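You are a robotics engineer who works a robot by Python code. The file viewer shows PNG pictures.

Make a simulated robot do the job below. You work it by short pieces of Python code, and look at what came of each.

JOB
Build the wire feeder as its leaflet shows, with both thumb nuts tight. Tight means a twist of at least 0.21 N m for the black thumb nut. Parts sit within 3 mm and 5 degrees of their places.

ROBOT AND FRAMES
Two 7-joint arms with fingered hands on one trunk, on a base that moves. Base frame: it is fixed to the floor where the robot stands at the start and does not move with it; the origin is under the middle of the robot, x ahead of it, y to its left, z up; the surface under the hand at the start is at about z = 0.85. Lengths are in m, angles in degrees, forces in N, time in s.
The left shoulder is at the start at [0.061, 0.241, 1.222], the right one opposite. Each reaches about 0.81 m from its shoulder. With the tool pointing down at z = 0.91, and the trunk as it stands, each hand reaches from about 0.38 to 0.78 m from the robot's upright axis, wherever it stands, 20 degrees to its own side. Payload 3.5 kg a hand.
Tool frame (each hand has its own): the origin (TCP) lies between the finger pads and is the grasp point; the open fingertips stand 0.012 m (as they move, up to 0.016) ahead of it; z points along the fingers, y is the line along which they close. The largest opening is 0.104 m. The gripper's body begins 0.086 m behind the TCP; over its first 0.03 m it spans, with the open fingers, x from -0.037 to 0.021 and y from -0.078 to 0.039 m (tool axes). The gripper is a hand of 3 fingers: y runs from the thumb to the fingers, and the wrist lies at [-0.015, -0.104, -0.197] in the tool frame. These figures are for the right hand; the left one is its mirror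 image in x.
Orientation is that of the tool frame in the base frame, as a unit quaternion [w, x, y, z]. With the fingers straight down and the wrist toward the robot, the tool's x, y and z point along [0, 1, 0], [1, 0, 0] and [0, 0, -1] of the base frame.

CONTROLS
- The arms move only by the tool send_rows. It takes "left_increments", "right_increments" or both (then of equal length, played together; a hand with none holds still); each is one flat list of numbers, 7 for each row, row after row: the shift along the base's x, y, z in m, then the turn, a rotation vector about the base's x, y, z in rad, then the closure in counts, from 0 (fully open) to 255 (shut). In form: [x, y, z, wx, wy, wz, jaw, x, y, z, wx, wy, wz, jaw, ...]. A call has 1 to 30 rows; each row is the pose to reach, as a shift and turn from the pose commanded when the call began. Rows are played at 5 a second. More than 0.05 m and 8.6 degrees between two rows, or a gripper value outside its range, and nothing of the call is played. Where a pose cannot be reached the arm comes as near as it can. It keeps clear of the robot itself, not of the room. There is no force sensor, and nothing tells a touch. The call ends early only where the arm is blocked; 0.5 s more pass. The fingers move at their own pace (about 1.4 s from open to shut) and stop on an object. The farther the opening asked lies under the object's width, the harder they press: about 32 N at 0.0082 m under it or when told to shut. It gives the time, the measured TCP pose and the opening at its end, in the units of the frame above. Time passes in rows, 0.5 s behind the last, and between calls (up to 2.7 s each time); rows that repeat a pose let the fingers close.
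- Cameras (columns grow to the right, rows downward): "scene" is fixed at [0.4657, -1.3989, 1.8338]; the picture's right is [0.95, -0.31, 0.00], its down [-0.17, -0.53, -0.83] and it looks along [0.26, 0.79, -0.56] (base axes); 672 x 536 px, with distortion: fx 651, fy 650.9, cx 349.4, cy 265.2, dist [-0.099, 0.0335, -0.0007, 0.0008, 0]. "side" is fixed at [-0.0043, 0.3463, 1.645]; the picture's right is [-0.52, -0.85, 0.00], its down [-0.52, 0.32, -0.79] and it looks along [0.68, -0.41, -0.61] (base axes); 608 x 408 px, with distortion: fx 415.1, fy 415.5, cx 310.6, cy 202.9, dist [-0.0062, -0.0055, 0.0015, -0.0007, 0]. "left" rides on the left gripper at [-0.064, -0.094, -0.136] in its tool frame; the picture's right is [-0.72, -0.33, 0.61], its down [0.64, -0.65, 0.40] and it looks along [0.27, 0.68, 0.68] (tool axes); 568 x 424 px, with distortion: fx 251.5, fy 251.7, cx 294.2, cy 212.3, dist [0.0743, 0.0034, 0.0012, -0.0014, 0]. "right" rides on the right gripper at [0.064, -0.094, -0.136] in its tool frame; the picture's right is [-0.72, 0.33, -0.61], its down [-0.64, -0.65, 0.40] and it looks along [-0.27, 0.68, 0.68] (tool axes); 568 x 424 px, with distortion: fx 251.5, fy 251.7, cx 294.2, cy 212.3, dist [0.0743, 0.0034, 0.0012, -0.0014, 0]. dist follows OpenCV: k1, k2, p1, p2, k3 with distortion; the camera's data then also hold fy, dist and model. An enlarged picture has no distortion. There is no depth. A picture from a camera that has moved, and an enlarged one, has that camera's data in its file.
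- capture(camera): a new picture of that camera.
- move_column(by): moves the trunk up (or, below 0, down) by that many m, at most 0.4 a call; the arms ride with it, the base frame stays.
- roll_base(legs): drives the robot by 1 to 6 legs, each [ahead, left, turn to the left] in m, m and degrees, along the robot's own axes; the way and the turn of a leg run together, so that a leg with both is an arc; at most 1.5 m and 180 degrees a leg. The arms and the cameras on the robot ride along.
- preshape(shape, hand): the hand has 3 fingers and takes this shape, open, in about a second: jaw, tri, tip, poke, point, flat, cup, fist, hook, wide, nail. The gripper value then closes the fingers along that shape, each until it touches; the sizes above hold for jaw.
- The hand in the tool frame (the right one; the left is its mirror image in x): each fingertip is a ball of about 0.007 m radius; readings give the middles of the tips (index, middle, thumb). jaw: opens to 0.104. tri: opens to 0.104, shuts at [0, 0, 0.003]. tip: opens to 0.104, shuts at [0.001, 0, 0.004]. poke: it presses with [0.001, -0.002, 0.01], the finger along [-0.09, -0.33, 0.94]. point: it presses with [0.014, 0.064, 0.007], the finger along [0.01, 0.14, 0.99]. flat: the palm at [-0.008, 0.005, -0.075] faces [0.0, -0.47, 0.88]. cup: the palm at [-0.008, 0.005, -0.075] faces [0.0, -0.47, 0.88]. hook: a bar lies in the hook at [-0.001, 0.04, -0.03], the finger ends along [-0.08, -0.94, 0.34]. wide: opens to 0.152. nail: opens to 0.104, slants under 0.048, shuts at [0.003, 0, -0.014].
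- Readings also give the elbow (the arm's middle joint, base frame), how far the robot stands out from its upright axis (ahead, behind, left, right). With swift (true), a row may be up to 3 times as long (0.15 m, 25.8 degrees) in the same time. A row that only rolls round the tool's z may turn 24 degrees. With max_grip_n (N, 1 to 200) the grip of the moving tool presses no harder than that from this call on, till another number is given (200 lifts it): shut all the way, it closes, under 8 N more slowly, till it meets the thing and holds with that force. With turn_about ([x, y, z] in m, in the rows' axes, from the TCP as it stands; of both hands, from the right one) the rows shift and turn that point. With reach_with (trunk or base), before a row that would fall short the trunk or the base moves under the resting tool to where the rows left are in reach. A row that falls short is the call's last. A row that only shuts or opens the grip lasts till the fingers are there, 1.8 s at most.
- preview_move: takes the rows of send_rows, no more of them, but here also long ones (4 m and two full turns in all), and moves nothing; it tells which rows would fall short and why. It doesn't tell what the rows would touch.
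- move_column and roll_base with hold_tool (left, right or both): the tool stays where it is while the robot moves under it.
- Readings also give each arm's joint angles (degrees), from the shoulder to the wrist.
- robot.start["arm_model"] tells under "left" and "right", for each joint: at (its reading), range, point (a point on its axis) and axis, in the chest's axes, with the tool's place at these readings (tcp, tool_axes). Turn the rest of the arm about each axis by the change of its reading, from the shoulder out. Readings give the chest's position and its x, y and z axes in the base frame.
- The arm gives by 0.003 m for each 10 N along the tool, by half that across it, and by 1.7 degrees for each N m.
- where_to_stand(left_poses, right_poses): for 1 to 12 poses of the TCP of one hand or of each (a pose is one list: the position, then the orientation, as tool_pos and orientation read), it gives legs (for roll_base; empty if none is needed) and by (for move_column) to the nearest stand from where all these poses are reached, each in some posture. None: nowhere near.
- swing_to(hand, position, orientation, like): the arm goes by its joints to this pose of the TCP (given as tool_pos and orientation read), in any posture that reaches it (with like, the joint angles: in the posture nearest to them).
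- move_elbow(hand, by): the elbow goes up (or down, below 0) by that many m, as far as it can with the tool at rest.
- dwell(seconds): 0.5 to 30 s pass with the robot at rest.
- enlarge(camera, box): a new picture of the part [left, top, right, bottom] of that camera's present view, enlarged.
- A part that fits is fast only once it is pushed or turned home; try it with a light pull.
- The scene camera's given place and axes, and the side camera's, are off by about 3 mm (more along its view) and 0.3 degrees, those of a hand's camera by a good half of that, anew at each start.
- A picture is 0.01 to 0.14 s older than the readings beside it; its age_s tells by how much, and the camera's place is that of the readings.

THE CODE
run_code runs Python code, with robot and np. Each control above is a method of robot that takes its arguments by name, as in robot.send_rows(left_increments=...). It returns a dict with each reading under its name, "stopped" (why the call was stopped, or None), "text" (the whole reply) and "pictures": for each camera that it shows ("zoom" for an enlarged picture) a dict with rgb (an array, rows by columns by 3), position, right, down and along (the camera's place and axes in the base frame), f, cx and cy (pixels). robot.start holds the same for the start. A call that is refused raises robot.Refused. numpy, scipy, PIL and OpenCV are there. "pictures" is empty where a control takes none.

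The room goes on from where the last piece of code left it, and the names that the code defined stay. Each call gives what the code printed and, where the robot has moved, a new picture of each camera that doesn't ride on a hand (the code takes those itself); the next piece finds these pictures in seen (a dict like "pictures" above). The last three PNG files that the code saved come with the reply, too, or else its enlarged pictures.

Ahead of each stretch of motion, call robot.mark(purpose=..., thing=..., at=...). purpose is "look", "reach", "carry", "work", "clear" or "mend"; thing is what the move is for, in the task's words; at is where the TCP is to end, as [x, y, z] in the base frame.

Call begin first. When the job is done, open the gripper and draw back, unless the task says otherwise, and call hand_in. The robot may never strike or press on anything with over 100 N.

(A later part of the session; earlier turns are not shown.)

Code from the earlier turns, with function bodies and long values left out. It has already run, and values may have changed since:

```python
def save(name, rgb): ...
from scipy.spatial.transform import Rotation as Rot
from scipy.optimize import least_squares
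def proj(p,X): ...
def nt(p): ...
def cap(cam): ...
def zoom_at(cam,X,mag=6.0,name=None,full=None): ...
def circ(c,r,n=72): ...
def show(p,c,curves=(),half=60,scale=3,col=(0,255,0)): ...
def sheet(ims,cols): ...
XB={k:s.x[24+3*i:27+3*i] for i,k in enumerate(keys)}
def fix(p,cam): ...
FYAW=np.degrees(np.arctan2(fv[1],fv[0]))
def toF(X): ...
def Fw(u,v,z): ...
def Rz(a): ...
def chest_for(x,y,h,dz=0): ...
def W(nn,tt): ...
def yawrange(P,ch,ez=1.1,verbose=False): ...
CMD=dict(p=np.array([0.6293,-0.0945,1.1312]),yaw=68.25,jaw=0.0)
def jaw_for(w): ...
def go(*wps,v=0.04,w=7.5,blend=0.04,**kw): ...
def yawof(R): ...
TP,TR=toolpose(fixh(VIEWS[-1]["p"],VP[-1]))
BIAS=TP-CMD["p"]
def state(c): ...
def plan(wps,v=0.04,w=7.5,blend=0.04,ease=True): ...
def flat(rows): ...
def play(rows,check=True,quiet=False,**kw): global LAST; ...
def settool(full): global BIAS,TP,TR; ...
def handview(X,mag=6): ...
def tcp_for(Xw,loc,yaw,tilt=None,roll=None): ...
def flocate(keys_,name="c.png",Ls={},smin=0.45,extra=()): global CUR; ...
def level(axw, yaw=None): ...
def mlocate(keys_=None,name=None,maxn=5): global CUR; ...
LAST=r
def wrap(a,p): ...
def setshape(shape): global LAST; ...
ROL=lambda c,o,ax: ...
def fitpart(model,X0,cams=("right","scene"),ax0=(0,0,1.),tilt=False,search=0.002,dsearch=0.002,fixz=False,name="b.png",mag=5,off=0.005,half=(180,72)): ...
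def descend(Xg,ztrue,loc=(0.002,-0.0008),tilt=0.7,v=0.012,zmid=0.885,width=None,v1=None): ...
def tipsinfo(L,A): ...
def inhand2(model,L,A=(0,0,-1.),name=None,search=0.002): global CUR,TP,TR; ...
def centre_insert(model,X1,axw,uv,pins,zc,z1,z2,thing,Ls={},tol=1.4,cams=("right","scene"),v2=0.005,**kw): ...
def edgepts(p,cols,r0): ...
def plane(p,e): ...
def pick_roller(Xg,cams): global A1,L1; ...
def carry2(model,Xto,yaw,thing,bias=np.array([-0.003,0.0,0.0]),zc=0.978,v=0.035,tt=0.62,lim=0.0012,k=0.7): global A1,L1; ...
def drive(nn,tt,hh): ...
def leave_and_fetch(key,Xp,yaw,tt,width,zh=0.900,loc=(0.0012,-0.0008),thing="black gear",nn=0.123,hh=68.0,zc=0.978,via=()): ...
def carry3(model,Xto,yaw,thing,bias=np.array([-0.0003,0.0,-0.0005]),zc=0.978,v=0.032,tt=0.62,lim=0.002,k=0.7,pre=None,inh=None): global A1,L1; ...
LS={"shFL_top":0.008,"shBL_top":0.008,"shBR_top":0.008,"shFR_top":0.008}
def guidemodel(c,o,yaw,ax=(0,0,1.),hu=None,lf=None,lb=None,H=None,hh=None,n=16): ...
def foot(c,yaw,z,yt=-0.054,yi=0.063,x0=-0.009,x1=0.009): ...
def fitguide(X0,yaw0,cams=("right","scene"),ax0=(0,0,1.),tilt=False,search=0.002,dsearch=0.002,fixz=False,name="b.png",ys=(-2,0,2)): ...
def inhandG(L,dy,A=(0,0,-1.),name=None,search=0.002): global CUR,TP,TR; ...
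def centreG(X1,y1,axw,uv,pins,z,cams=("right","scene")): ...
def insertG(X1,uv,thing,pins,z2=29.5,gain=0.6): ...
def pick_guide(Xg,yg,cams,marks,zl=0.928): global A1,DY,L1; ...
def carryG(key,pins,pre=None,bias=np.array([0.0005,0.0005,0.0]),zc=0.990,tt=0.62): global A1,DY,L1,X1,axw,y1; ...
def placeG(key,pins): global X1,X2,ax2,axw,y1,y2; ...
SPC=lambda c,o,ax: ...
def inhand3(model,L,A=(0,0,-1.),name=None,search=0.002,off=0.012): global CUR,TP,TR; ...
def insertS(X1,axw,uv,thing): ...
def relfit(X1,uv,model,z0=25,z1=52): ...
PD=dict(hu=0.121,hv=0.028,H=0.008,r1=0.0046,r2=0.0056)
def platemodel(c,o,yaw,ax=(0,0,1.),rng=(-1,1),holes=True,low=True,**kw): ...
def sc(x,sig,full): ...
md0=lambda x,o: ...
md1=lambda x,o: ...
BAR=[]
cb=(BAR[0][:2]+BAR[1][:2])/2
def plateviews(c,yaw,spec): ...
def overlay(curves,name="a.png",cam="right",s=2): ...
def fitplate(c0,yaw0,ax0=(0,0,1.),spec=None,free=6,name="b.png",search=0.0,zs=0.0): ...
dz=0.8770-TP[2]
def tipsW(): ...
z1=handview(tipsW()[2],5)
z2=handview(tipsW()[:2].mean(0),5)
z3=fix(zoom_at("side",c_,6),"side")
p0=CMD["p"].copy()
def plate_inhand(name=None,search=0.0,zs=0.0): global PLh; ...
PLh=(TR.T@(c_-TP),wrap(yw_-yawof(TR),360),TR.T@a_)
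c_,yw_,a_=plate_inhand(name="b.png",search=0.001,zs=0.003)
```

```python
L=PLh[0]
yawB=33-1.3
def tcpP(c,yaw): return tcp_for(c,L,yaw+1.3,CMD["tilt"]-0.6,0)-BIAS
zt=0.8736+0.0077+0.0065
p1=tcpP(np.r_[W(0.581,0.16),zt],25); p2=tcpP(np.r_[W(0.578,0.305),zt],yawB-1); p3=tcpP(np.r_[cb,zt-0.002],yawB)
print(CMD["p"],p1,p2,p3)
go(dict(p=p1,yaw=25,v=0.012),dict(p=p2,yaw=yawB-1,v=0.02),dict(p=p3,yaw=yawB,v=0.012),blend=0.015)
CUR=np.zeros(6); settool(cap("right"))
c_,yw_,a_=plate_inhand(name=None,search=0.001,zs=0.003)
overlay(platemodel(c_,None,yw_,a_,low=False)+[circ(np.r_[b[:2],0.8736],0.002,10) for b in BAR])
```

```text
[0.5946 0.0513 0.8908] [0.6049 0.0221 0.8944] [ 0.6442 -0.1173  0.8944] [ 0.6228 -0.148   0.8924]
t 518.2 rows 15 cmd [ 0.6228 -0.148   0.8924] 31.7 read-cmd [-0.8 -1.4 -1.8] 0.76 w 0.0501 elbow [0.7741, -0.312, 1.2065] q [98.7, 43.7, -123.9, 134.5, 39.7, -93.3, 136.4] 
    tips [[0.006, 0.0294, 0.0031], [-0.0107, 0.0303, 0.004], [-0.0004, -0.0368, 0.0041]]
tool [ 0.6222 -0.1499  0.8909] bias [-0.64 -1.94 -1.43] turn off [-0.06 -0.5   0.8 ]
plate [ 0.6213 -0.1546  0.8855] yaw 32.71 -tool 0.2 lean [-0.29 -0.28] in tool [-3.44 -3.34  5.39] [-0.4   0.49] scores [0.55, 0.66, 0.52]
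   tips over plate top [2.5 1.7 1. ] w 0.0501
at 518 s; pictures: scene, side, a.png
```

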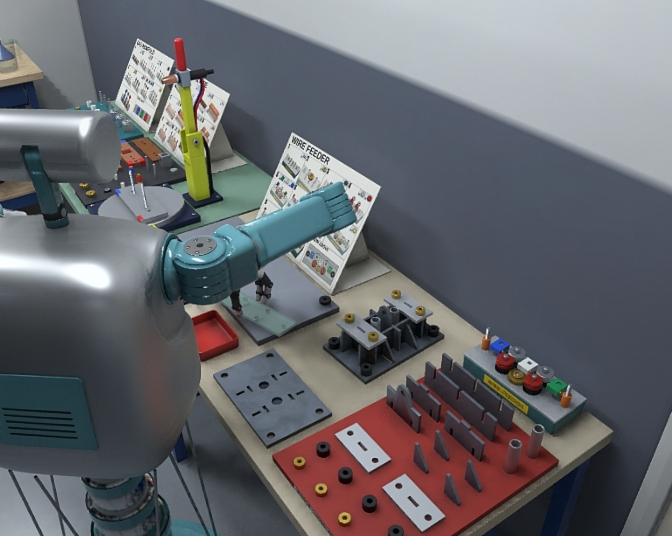

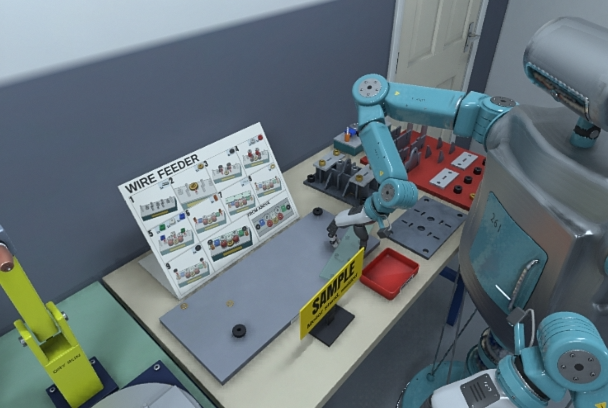

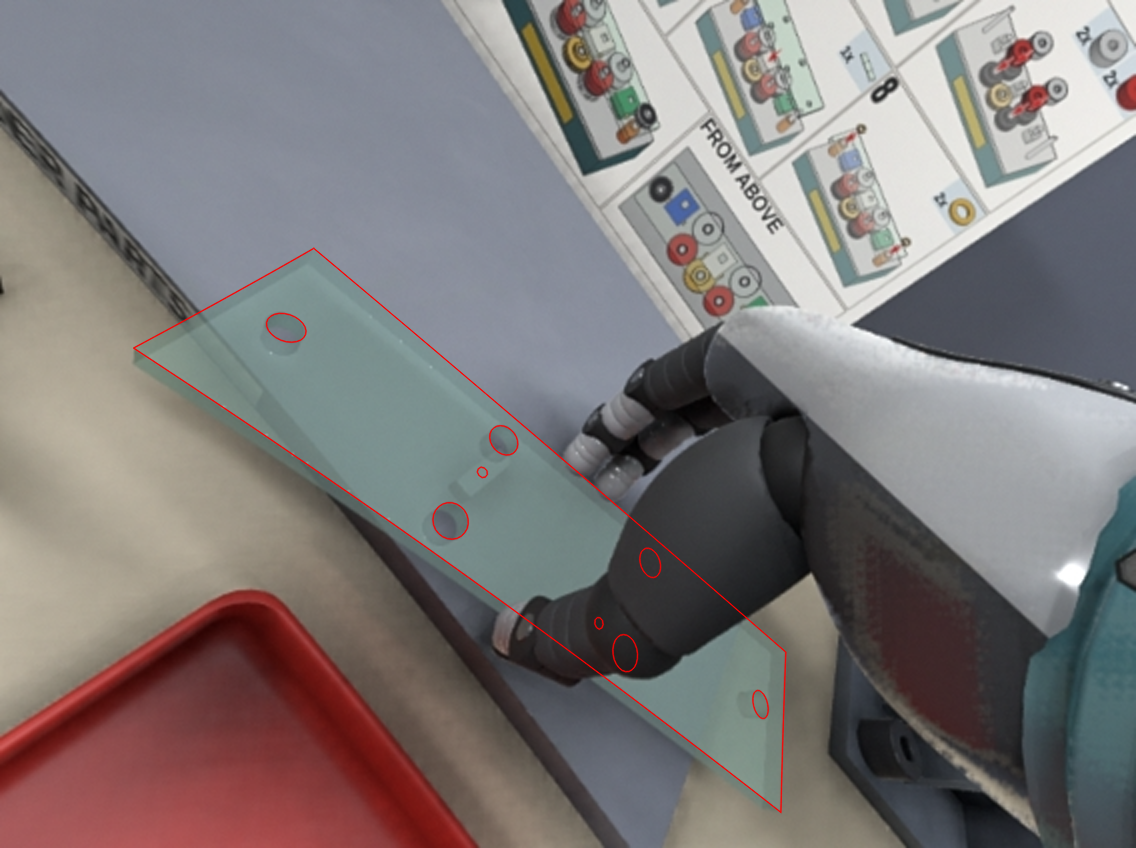

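```python
p0=CMD["p"].copy()
pa=p0+[0,0,-0.0052]
j=jaw_for(0.070)
rows=[state(dict(CMD,p=p0+[0,0,-0.003])),state(dict(CMD,p=pa)),state(dict(CMD,p=pa,jaw=j)),state(dict(CMD,p=pa,jaw=j)),state(dict(CMD,p=pa,jaw=j))]
play(rows,check=False)
CUR=np.zeros(6); settool(cap("right"))
c_,yw_,a_=plate_inhand(name="b.png",search=0.002,zs=0.002)
```

```text
t 520.1 rows 5 cmd [ 0.6228 -0.148   0.8872] 31.7 read-cmd [-0.4 -1.6 -1.5] 0.82 w 0.0699 elbow [0.7744, -0.3131, 1.2039] q [98.1, 43.6, -124.1, 134.0, 39.1, -93.0, 136.5] 
    tips [[0.0065, 0.0421, 0.0042], [-0.0108, 0.0419, 0.0039], [-0.0002, -0.0442, 0.0031]]
tool [ 0.6221 -0.1496  0.8863] bias [-0.69 -1.64 -0.85] turn off [-0.13 -0.43  0.93]
plate [ 0.6215 -0.1544  0.8825] yaw 32.96 -tool 0.33 lean [ 0.05 -0.01] in tool [-3.66 -3.21  3.81] [-0.38  0.83] scores [0.56, 0.62, 0.5]
   tips over plate top [0.2 0.6 0.1] w 0.0699
at 520 s; pictures: scene, side, b.png
```

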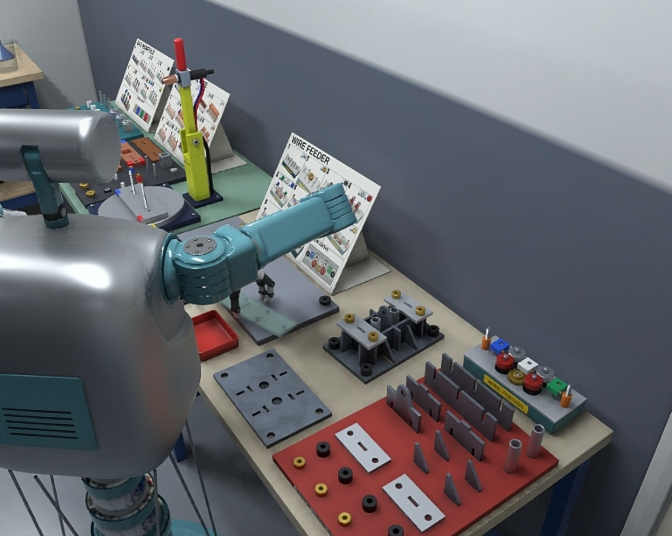

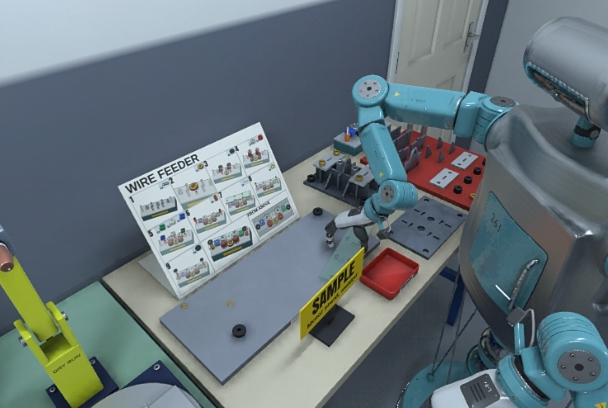

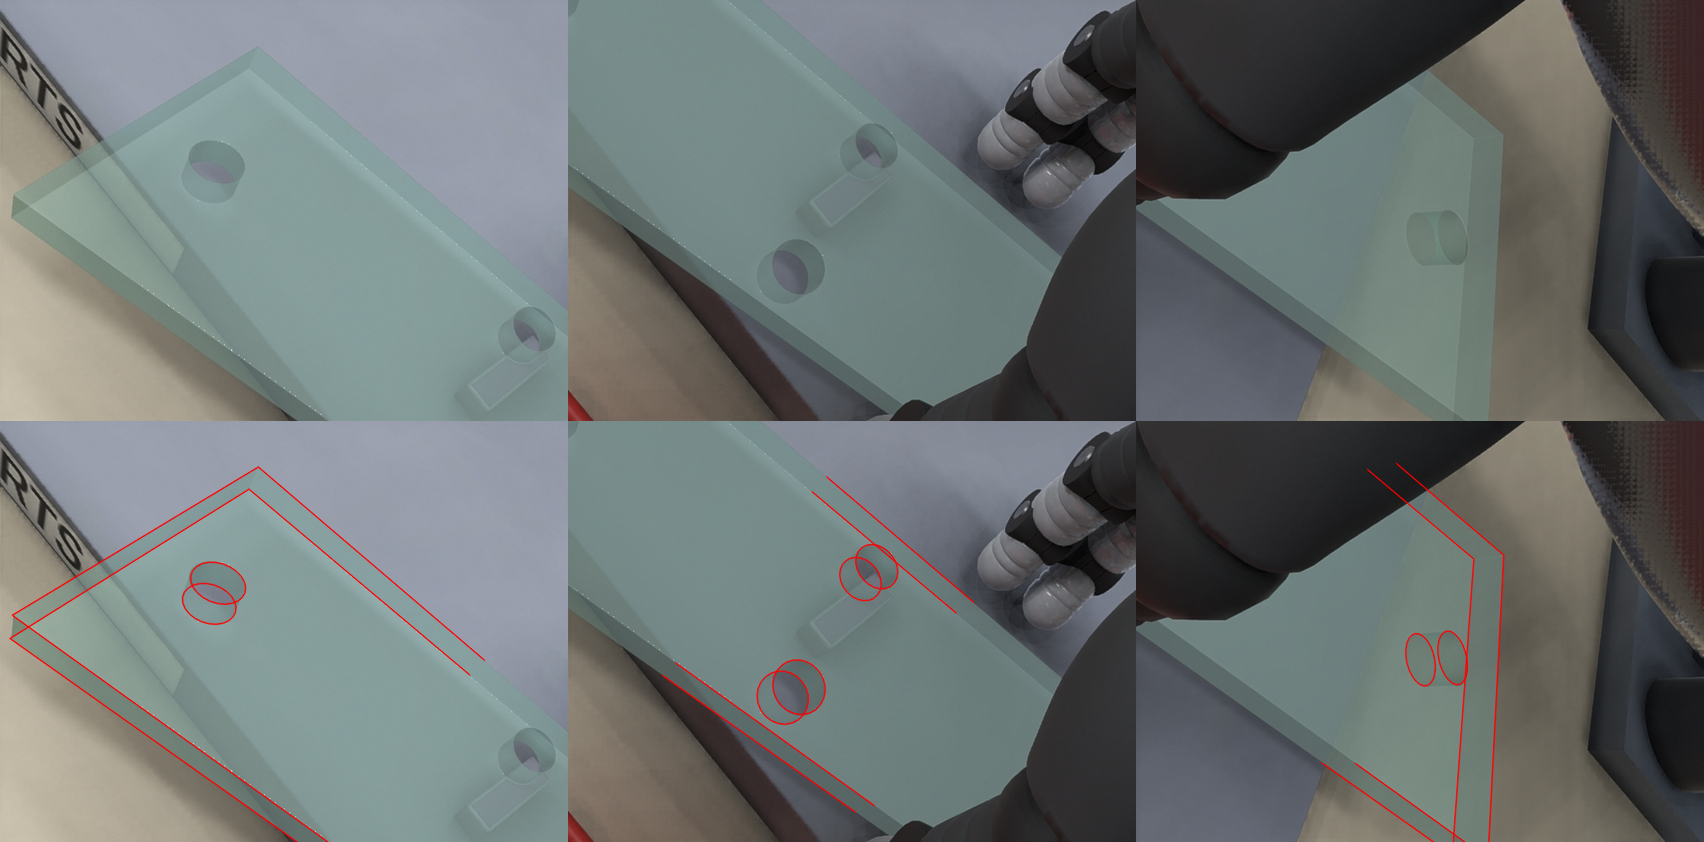

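```python
p0=CMD["p"].copy()
dp=TR@np.array([-0.0028,-0.0022,0])+[0,0,-0.0055]
robot.mark(purpose="reach",thing="clear plate",at=[float(x) for x in p0+dp])
rows=[state(dict(CMD,p=p0+dp*0.6)),state(dict(CMD,p=p0+dp))]+[state(dict(CMD,p=p0+dp,jaw=255))]*8
play(rows,check=False,max_grip_n=16)
CUR=np.zeros(6); settool(cap("right"))
PLh=(TR.T@(c_-TP),wrap(yw_-yawof(TR),360),TR.T@a_)
c_,yw_,a_=plate_inhand(name="b.png",search=0.002,zs=0.002)
```

```text
t 523.4 rows 10 cmd [ 0.6225 -0.1515  0.8816] 31.7 read-cmd [-0.2 -1.7 -0.2] 0.82 w 0.051 elbow [0.7748, -0.3138, 1.2007] q [97.2, 43.7, -124.6, 134.1, 38.0, -93.1, 137.0] 
    tips [[0.0059, 0.0327, 0.0036], [-0.011, 0.0327, 0.0036], [-0.0009, -0.0356, 0.0032]]
tool [ 0.6227 -0.1536  0.8814] bias [ 0.18 -2.07 -0.29] turn off [-0.09 -0.4   0.75]
plate [ 0.6227 -0.1545  0.8826] yaw 32.63 -tool 0.18 lean [-0.15 -0.09] in tool [-0.8  -0.45 -1.27] [-0.29  0.63] scores [0.54, 0.62, 0.52]
   tips over plate top [-4.5 -4.5 -4.9] w 0.051
at 523 s; pictures: scene, side, b.png
```

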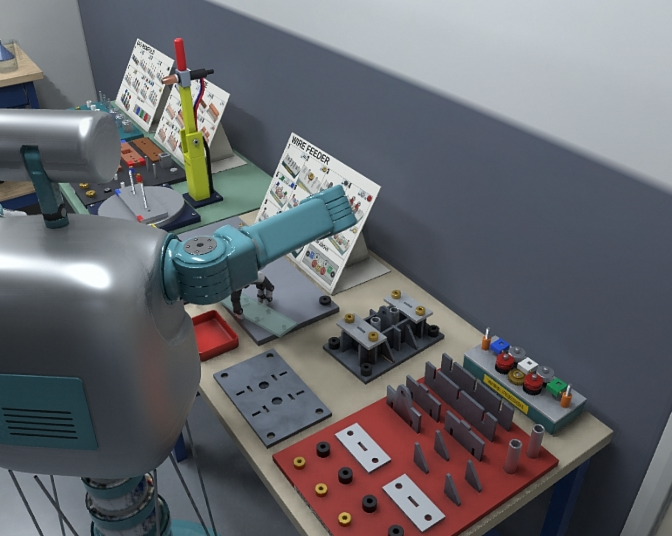

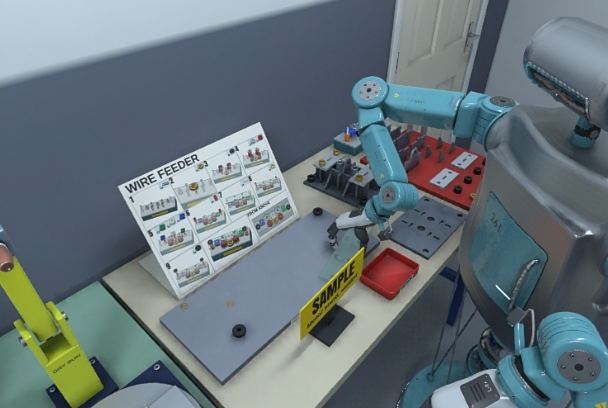

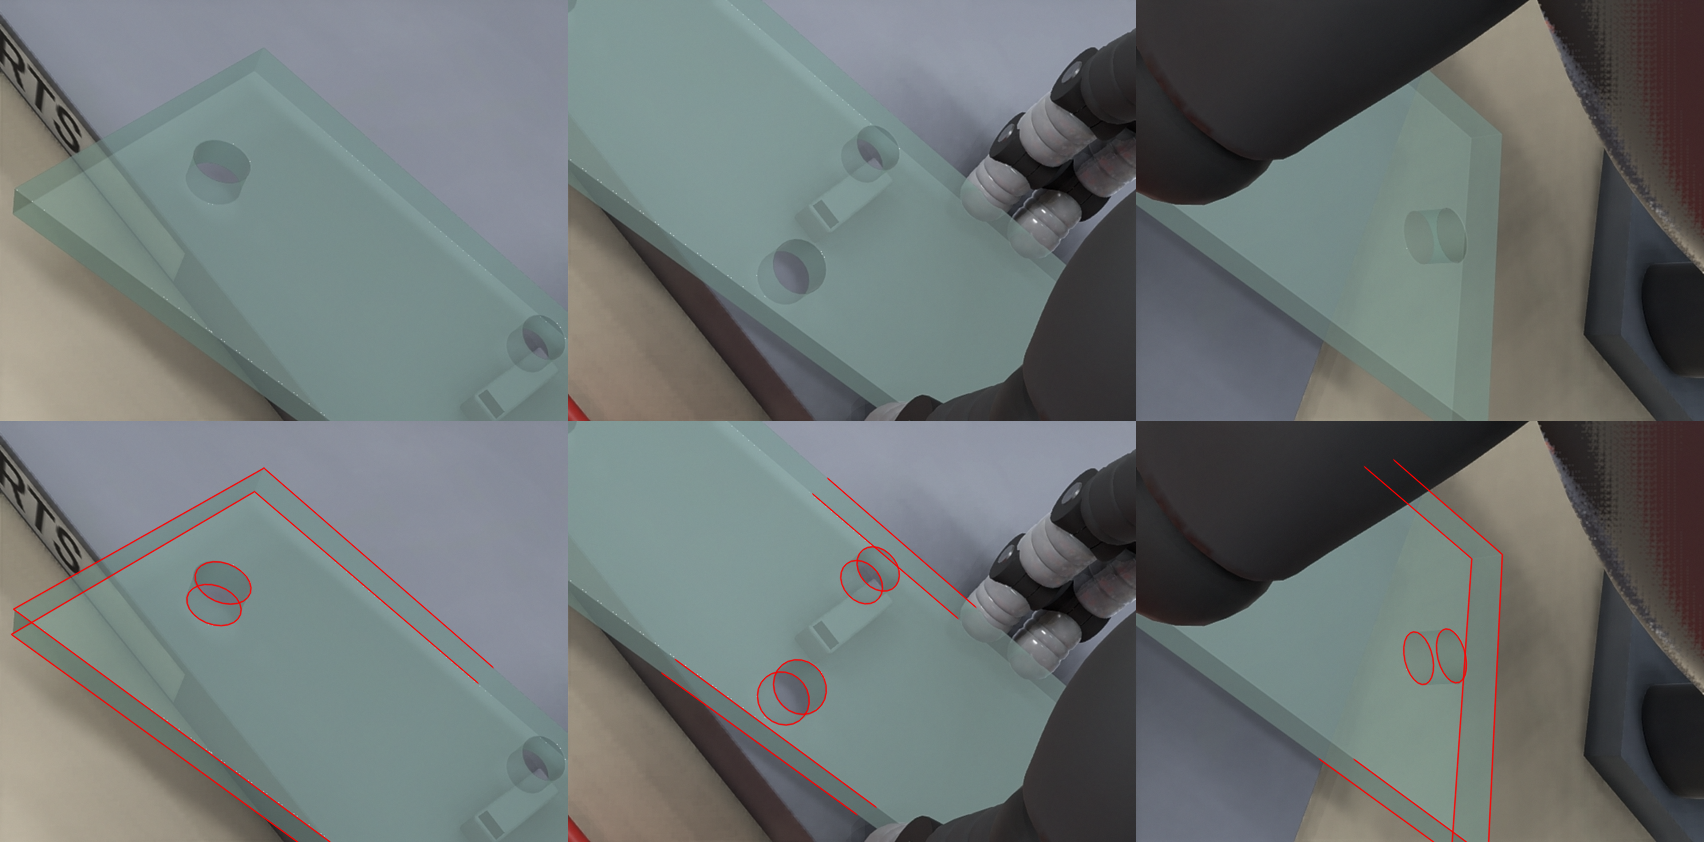

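```python
Xf=Fw(0,0,38)
robot.mark(purpose="carry",thing="clear plate",at=[float(x) for x in Xf])
go(dict(p=CMD["p"]+[0.008,-0.004,0.03],v=0.009))
CUR=np.zeros(6); settool(cap("right"))
c_,yw_,a_=plate_inhand(name=None)
for tt in (0.497,0.55,0.62,0.68):
    ch=chest_for(*W(0.124,tt),68.7)
    print(tt,"mid",yawrange(Fw(0,0,38),ch),"L",yawrange(Fw(-108,0,50),ch),"R",yawrange(Fw(108,0,50),ch))
save("a.png",cap("right")["rgb"])
```

```text
t 524.7 rows 5 cmd [ 0.6305 -0.1555  0.9116] 31.7 read-cmd [ 1.1  0.3 -1.2] 0.82 w 0.051 elbow [0.781, -0.3298, 1.2224] q [102.1, 47.0, -123.6, 137.2, 41.7, -93.5, 134.2] 
    tips [[0.0059, 0.0327, 0.0036], [-0.011, 0.0327, 0.0036], [-0.0009, -0.0356, 0.0032]]
tool [ 0.6302 -0.1561  0.9108] bias [-0.3  -0.58 -0.82] turn off [-0.1  -0.54  0.85]
plate [ 0.6302 -0.157   0.912 ] yaw 32.7 -tool 0.14 lean [-0.59  0.21] in tool [-0.8  -0.51 -1.17] [0.12 0.52] scores [0.54, 0.61, 0.64]
   tips over plate top [-4.5 -4.5 -4.7] w 0.051
0.497 mid (-10, [-80, 40], array([-29,  57,  64,  68,  39, -67,  30])) L (0, [-90, 80], array([-30,  58,  56,  84,  40, -72,  38])) R (-18, [-48, -8], array([ 10,  65,  86,  36,   1, -64,  -2]))
0.55 mid (-5, [-85, 55], array([-31,  57,  59,  76,  40, -68,  35])) L (5, [-95, 85], array([-26,  60,  50,  89,  40, -72,  41])) R (-14, [-64, 26], array([-19,  59,  71,  55,  31, -68,  19]))
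0.62 mid (1, [-89, 81], array([-29,  59,  52,  84,  41, -69,  40])) L (12, [-98, 102], array([-18,  62,  39,  92,  40, -73,  43])) R (-9, [-79, 51], array([-28,  58,  64,  70,  39, -69,  30]))
0.68 mid (7, [-93, 87], array([-24,  61,  44,  88,  40, -70,  42])) L (18, [-92, 108], array([ -7,  64,  25,  92,  40, -73,  43])) R (-3, [-83, 67], array([-29,  58,  59,  79,  40, -71,  35]))
at 525 s; pictures: scene, side, a.png
```

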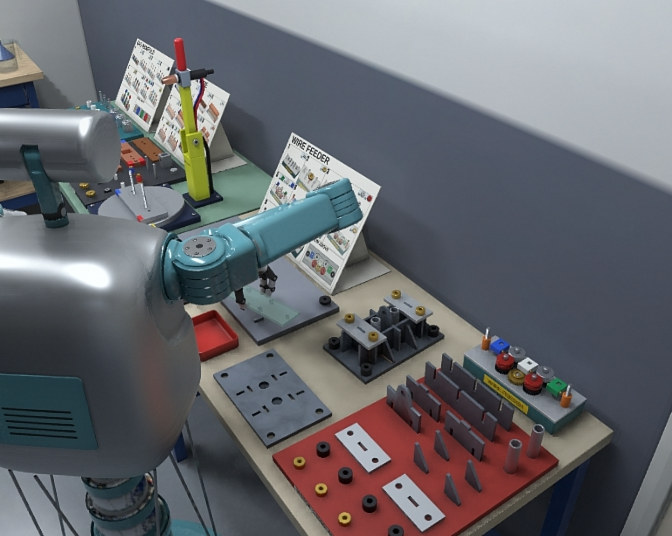

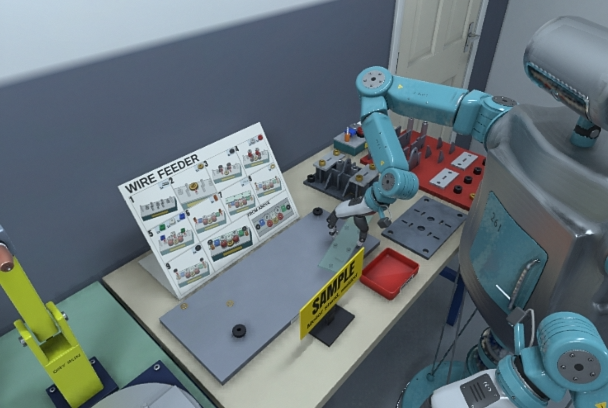

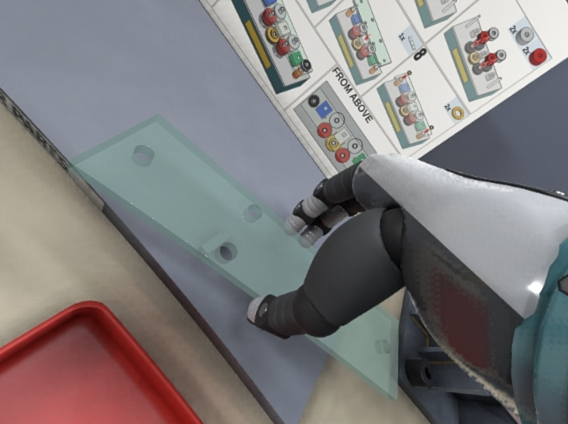

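```python
L=PLh[0]; tl,rl=level(a_); print(tl,rl)
yawF=FYAW-PLh[1]-0.7
h=tcp_for(Fw(0,0,74),L,yawF,0,0)-np.array([-0.0003,0,-0.001]); p0=CMD["p"].copy(); zc=0.994
d=(h-p0)[:2]/np.linalg.norm((h-p0)[:2])
wps=(dict(p=[p0[0]+0.02*d[0],p0[1]+0.02*d[1],zc],yaw=30,v=0.022),dict(p=[h[0],h[1],zc],yaw=yawF,tilt=tl,roll=rl,v=0.032),dict(p=h,v=0.012))
rows=plan(wps,blend=0.02); print(len(rows),h)
print(robot.preview_move(right_increments=flat(rows[:30]))["text"])
```

```text
-0.10380916636981387 0.48707850663660013
27 [ 1.1117 -0.5741  0.9681]
right hand would fall short: row 5, 6, 7, 8, 9, 10, 11, 12, 13, 14, 15, 16, 17, 18, 19, 20, 21, 22, 23 (row 5: joint 4 at its end (1 is at the shoulder); short by 0.025 m and 1.0 degrees; another posture of the arm reaches the last pose; with reach_with the robot looks for a place from which the rows are in reach)
right fingertips at the last pose, as now bent (base frame): [[1.141, -0.559, 0.964], [1.146, -0.575, 0.964], [1.078, -0.587, 0.965]]
at 525 s; pictures: scene, side
```

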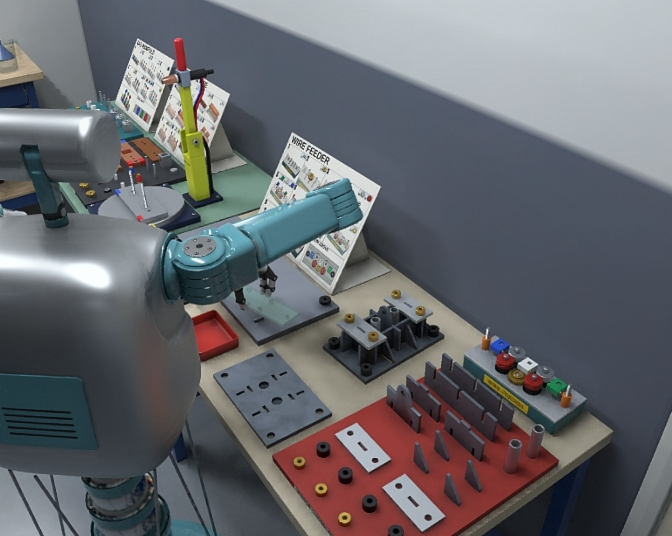

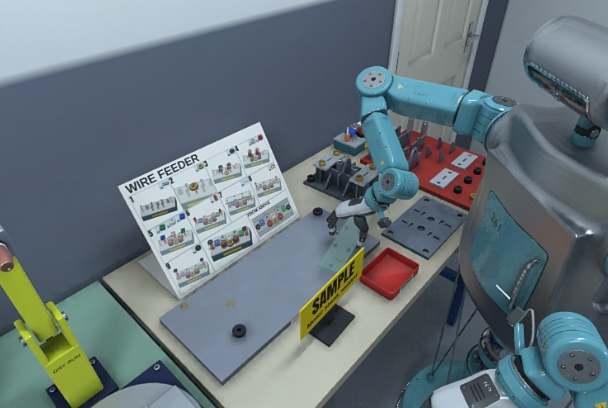

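```python
wps=(dict(p=np.r_[W(0.675,0.335),zc],yaw=27,v=0.026),dict(p=np.r_[W(0.79,0.55),zc],yaw=22,v=0.032),dict(p=[h[0],h[1],zc],yaw=yawF,tilt=tl,roll=rl,v=0.032),dict(p=h,v=0.012))
rows=plan(wps,blend=0.035); print(len(rows),h)
for r_ in rows[:8]: print(nt(r_[:2]),r_[2].round(3))
pv=robot.preview_move(right_increments=flat(rows[:30]))["text"]; print(pv)
if "every row is in reach" in pv:
    play(rows)
    flocate(["studL_top","studR_top"],Ls={"studL_top":0.02,"studR_top":0.02})
    c_,yw_,a_=plate_inhand(name="b.png")
    print("F",toF(c_),yw_-FYAW)
    overlay(platemodel(c_,None,yw_,a_,low=False))
```

```text
27 [ 1.1117 -0.5741  0.9681]
[0.567 0.334] 0.918
[0.588 0.334] 0.933
[0.609 0.334] 0.948
[0.63  0.334] 0.962
[0.651 0.335] 0.977
[0.673 0.343] 0.99
[0.692 0.366] 0.994
[0.707 0.394] 0.994
every row is in reach
right fingertips at the last pose, as now bent (base frame): [[1.141, -0.559, 0.964], [1.146, -0.575, 0.964], [1.078, -0.587, 0.965]]
t 530.5 rows 27 cmd [ 1.1117 -0.5741  0.9681] 17.7 read-cmd [0.3 0.  0.1] 1.24 w 0.0505 elbow [0.7367, -0.6545, 1.1525] q [127.0, 117.4, -104.0, 59.4, 76.9, -56.7, -8.5] 
    tips [[0.005, 0.031, 0.0044], [-0.011, 0.0327, 0.0036], [-0.0009, -0.0356, 0.0032]]
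[('studL_top', [-0.0, -0.1], 0.52), ('studR_top', [-0.2, 0.8], 0.35)] res [0.]
tool [ 1.112  -0.5756  0.9665] bias [ 0.31 -1.5  -1.59] turn off [-0.25 -1.05  1.23]
plate [ 1.1108 -0.5761  0.9658] yaw 19.12 -tool 0.16 lean [-0.91  0.63] in tool [-0.09 -1.38  0.68] [0.81 0.37] scores [0.29, 0.59, 0.29]
   tips over plate top [-3.4 -2.9 -2.8] w 0.0505
F [ 0.9226 -0.7536 71.5393] 0.5576340318246871
at 531 s; pictures: scene, side, c.png, b.png, a.png
```

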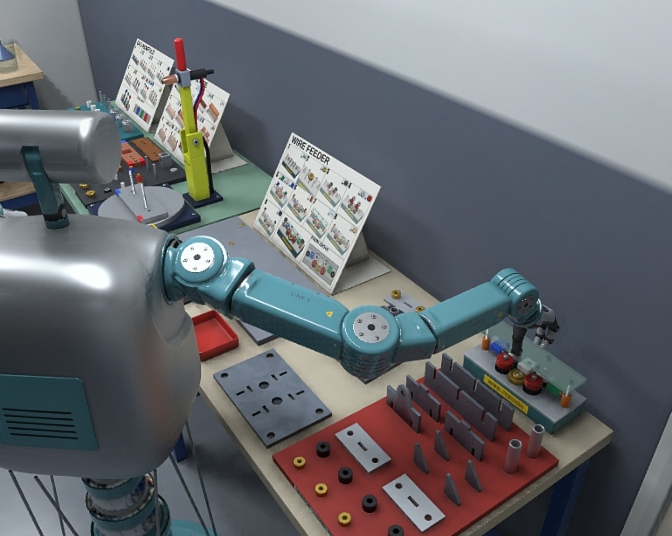

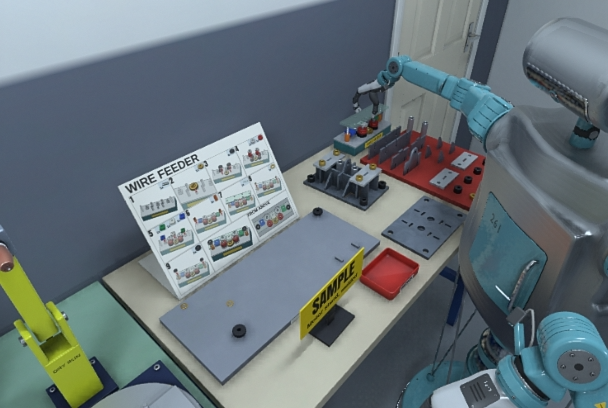

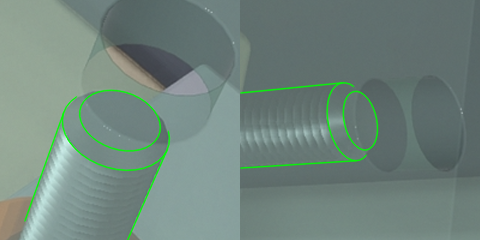

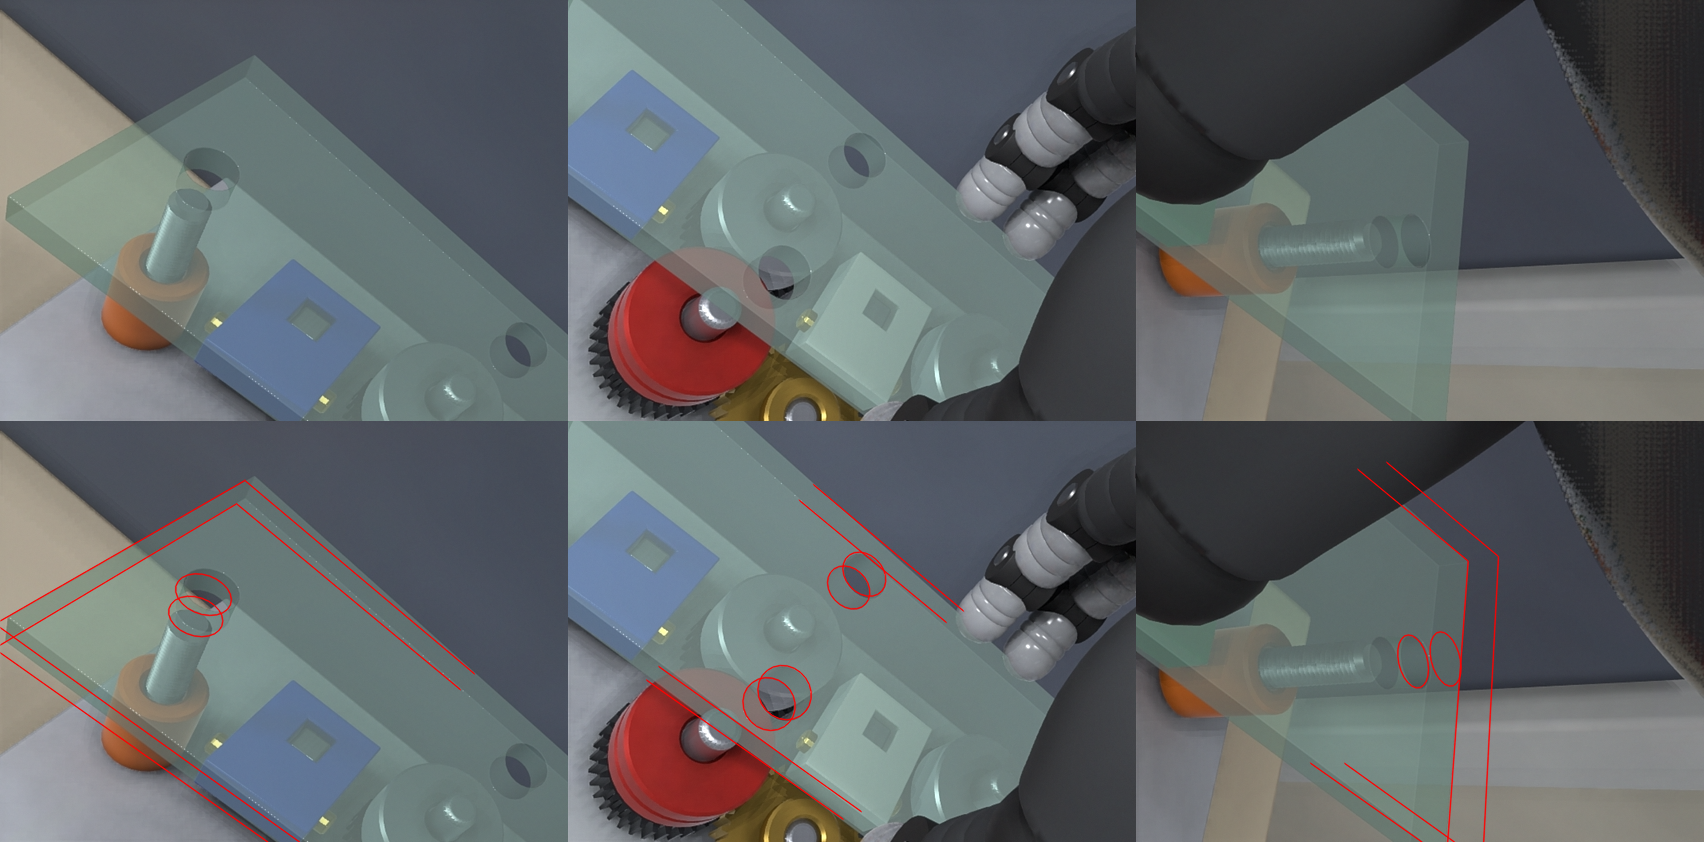

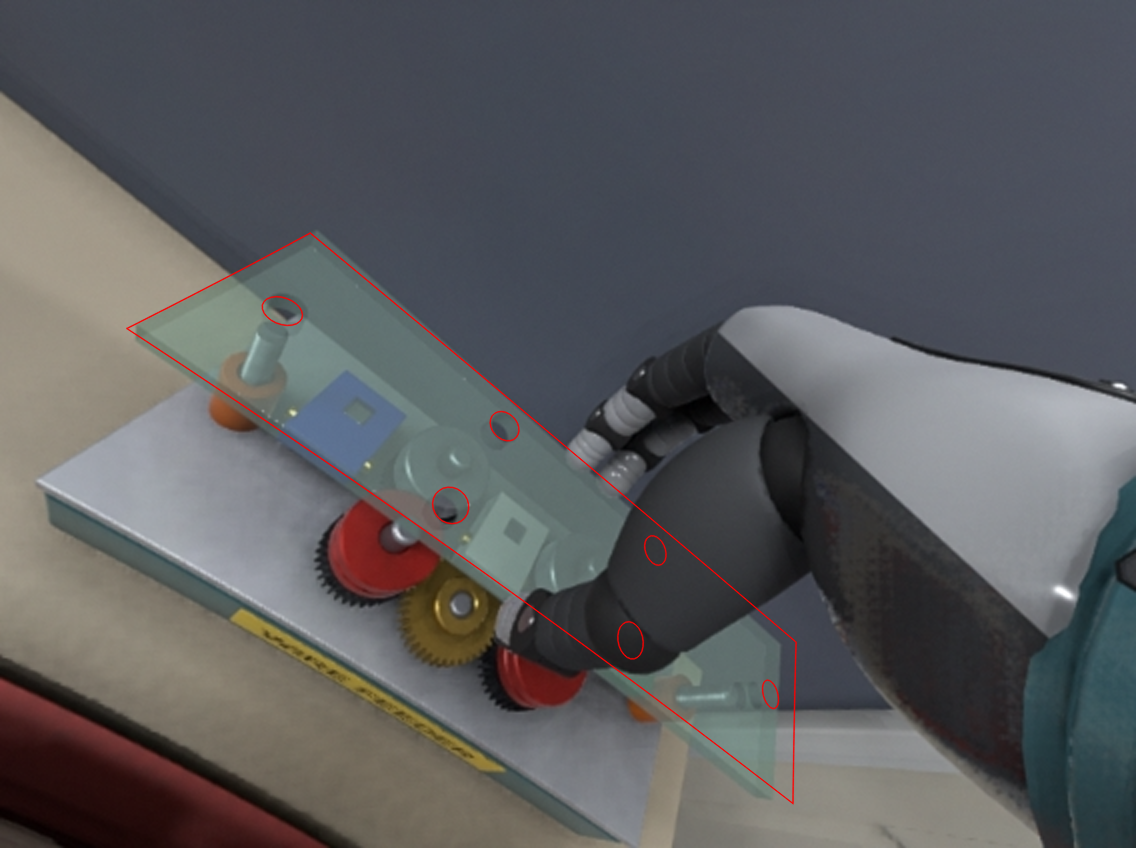

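```python
spec=[("right",-0.095,3.0,(-0.13,-0.06)),("right",-0.035,3.0,(-0.06,-0.012)),("right",0.10,4.0,(0.085,0.13))]
V=plateviews(TP+TR@np.array([-0.0008,-0.00051,-0.00117]),yawof(TR)+0.14,spec)
hu,hv=PD["hu"],PD["hv"]
picks=[(0,(254,56),(-hu,hv)),(0,(7,196),(-hu,-hv)),(0,(211,167),(-0.1081,0)),(1,(295,154),(-0.03805,0.01817)),(1,(216,270),(-0.03805,-0.01817)),(2,(333,141),(hu,hv)),(2,(278,240),(0.1081,0))]
def ppt(x,u,v):
    a=np.array([x[4],x[5],0]); a[2]=np.sqrt(1-a@a); rv=np.cross([0,0,1.],a); Rm=Rot.from_rotvec(rv).as_matrix()
    return x[:3]+Rm@(Rz(x[3])@np.array([v,-u,0]))
s=least_squares(lambda x:np.concatenate([proj(V[i][0],ppt(x,*q))-np.array(uv) for i,uv,q in picks]),np.r_[c_,yw_,0,0],x_scale=[1e-3]*3+[0.5,0.01,0.01])
print(s.x,s.fun.round(1))
a=np.array([s.x[4],s.x[5],0]); a[2]=np.sqrt(1-a@a)
PLh=(TR.T@(s.x[:3]-TP),wrap(s.x[3]-yawof(TR),360),TR.T@a)
c_,yw_,a_=plate_inhand(name="b.png")
print("F",toF(c_),yw_-FYAW)
```

```text
[ 1.1118 -0.5761  0.9621 18.6237 -0.0107 -0.0233] [ 0.  -0.8 -0.5 -0.9  1.1  2.2  0.2  0.  -0.9 -0.1 -0.3 -0.1  0.4 -0.2]
plate [ 1.1118 -0.5764  0.9625] yaw 18.81 -tool -0.15 lean [-0.51 -1.56] in tool [-0.68 -0.55  4.05] [-1.39  0.04] scores [0.65, 0.69, 0.49]
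   tips over plate top [-0.5  0.7  0.8] w 0.0505
F [ 1.5154  0.1398 68.1835] 0.24722388272269313
at 531 s; pictures: b.png
```

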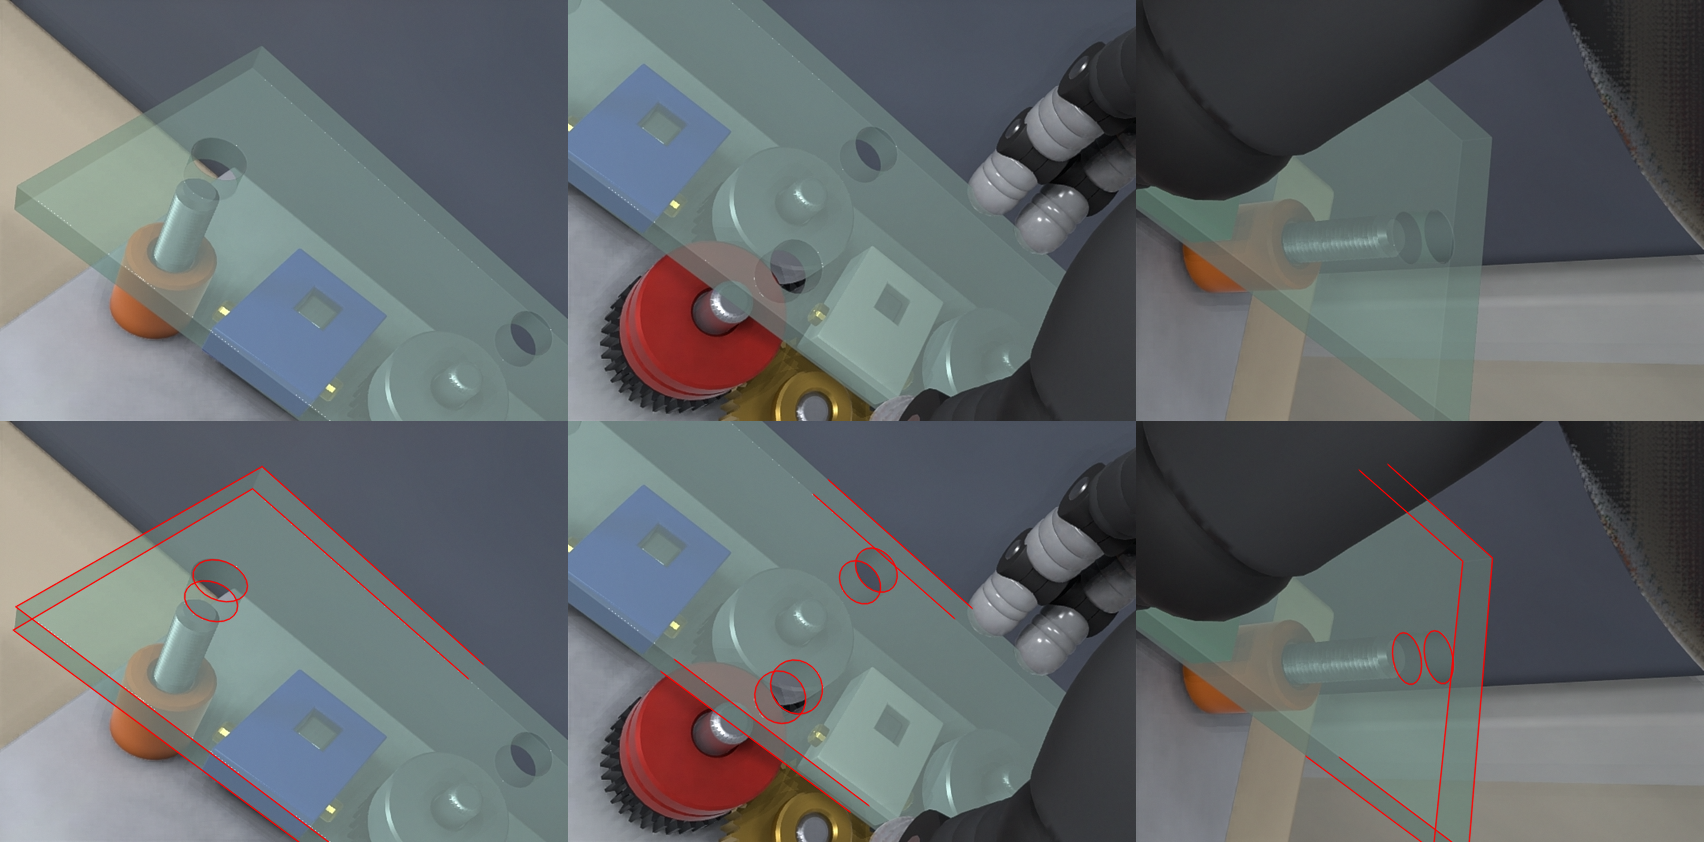

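```python
print([k for k in XB], LS)
ks=[k for k in XB if k.startswith("sh")]
print({k:toF(XB[k]).round(1) for k in ks+["studL_top","studR_top"]})
```

```text
['sp1', 'sp2', 'red1', 'grey1', 'grey2', 'nut1', 'gearA', 'gearB', 'gearC', 'gearD', 'nut2', 'wash1', 'wash2', 'red2', 'studL_top', 'studL_bot', 'studR_top', 'studR_bot', 'shBL_top', 'shFL_top', 'shBR_top', 'shFR_top', 'pin_top', 'cornerBL', 'cornerBR', 'brass_old'] {'shFL_top': 0.008, 'shBL_top': 0.008, 'shBR_top': 0.008, 'shFR_top': 0.008}
{'shBL_top': array([-38.1,  18.2,  39.3]), 'shFL_top': array([-38. , -18.2,  39.3]), 'shBR_top': array([38.1, 18.1, 39.3]), 'shFR_top': array([ 37.9, -18.4,  39.3]), 'studL_top': array([-108.2,   -0. ,   56.9]), 'studR_top': array([108.2,  -0. ,  56.9])}
at 531 s; pictures: none, as the robot has not moved
```

```python
LS2={"studL_top":0.02,"studR_top":0.02,"shFL_top":0.008,"pin_top":0.002,"shBL_top":0.008}
def plate_check(keys=("studL_top","studR_top","shFL_top"),name="b.png",smin=0.3,**kw):
    global c_,yw_,a_
    flocate(list(keys),Ls=LS2,smin=smin)
    c_,yw_,a_=plate_inhand(name=name,**kw)
    x=np.r_[c_,yw_,a_[:2]]
    for nm,u in(("L",-0.1081),("R",0.1081)):
        print("  hole",nm,"bottom",toF(ppt(x,u,0)-a_*PD["H"]).round(2))
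    print("  F",toF(c_).round(2),"yaw off",round(yw_-FYAW,2),"lean u,v",np.degrees([a_@(Rz(FYAW)@[0,-1,0]),a_@(Rz(FYAW)@[1,0,0])]).round(2))
plate_check(name=None)
z=fix(zoom_at("scene",c_,5),"scene"); 
save("a.png",show(z,c_,platemodel(c_,None,yw_,a_,low=False),300,2))
```

```text
[('studL_top', [-0.0, -0.1], 0.52), ('studR_top', [-0.2, 0.8], 0.35), ('shFL_top', [0.0, 0.1], 0.84)] res [0.01 0.05 0.03]
tool [ 1.1117 -0.5759  0.9671] bias [-0.05 -1.81 -1.02] turn off [-0.26 -1.06  1.19]
plate [ 1.1114 -0.5767  0.9631] yaw 18.78 -tool -0.14 lean [-0.52 -1.56] in tool [-0.68 -0.56  4.03] [-1.4   0.03] scores [0.63, 0.68, 0.49]
   tips over plate top [-0.5  0.7  0.8] w 0.0505
  hole L bottom [-106.56   -0.59   63.55]
  hole R bottom [109.58   0.25  58.61]
  F [ 1.69 -0.3  68.78] yaw off 0.21 lean u,v [ 1.31 -0.99]
at 531 s; pictures: c.png, a.png
```

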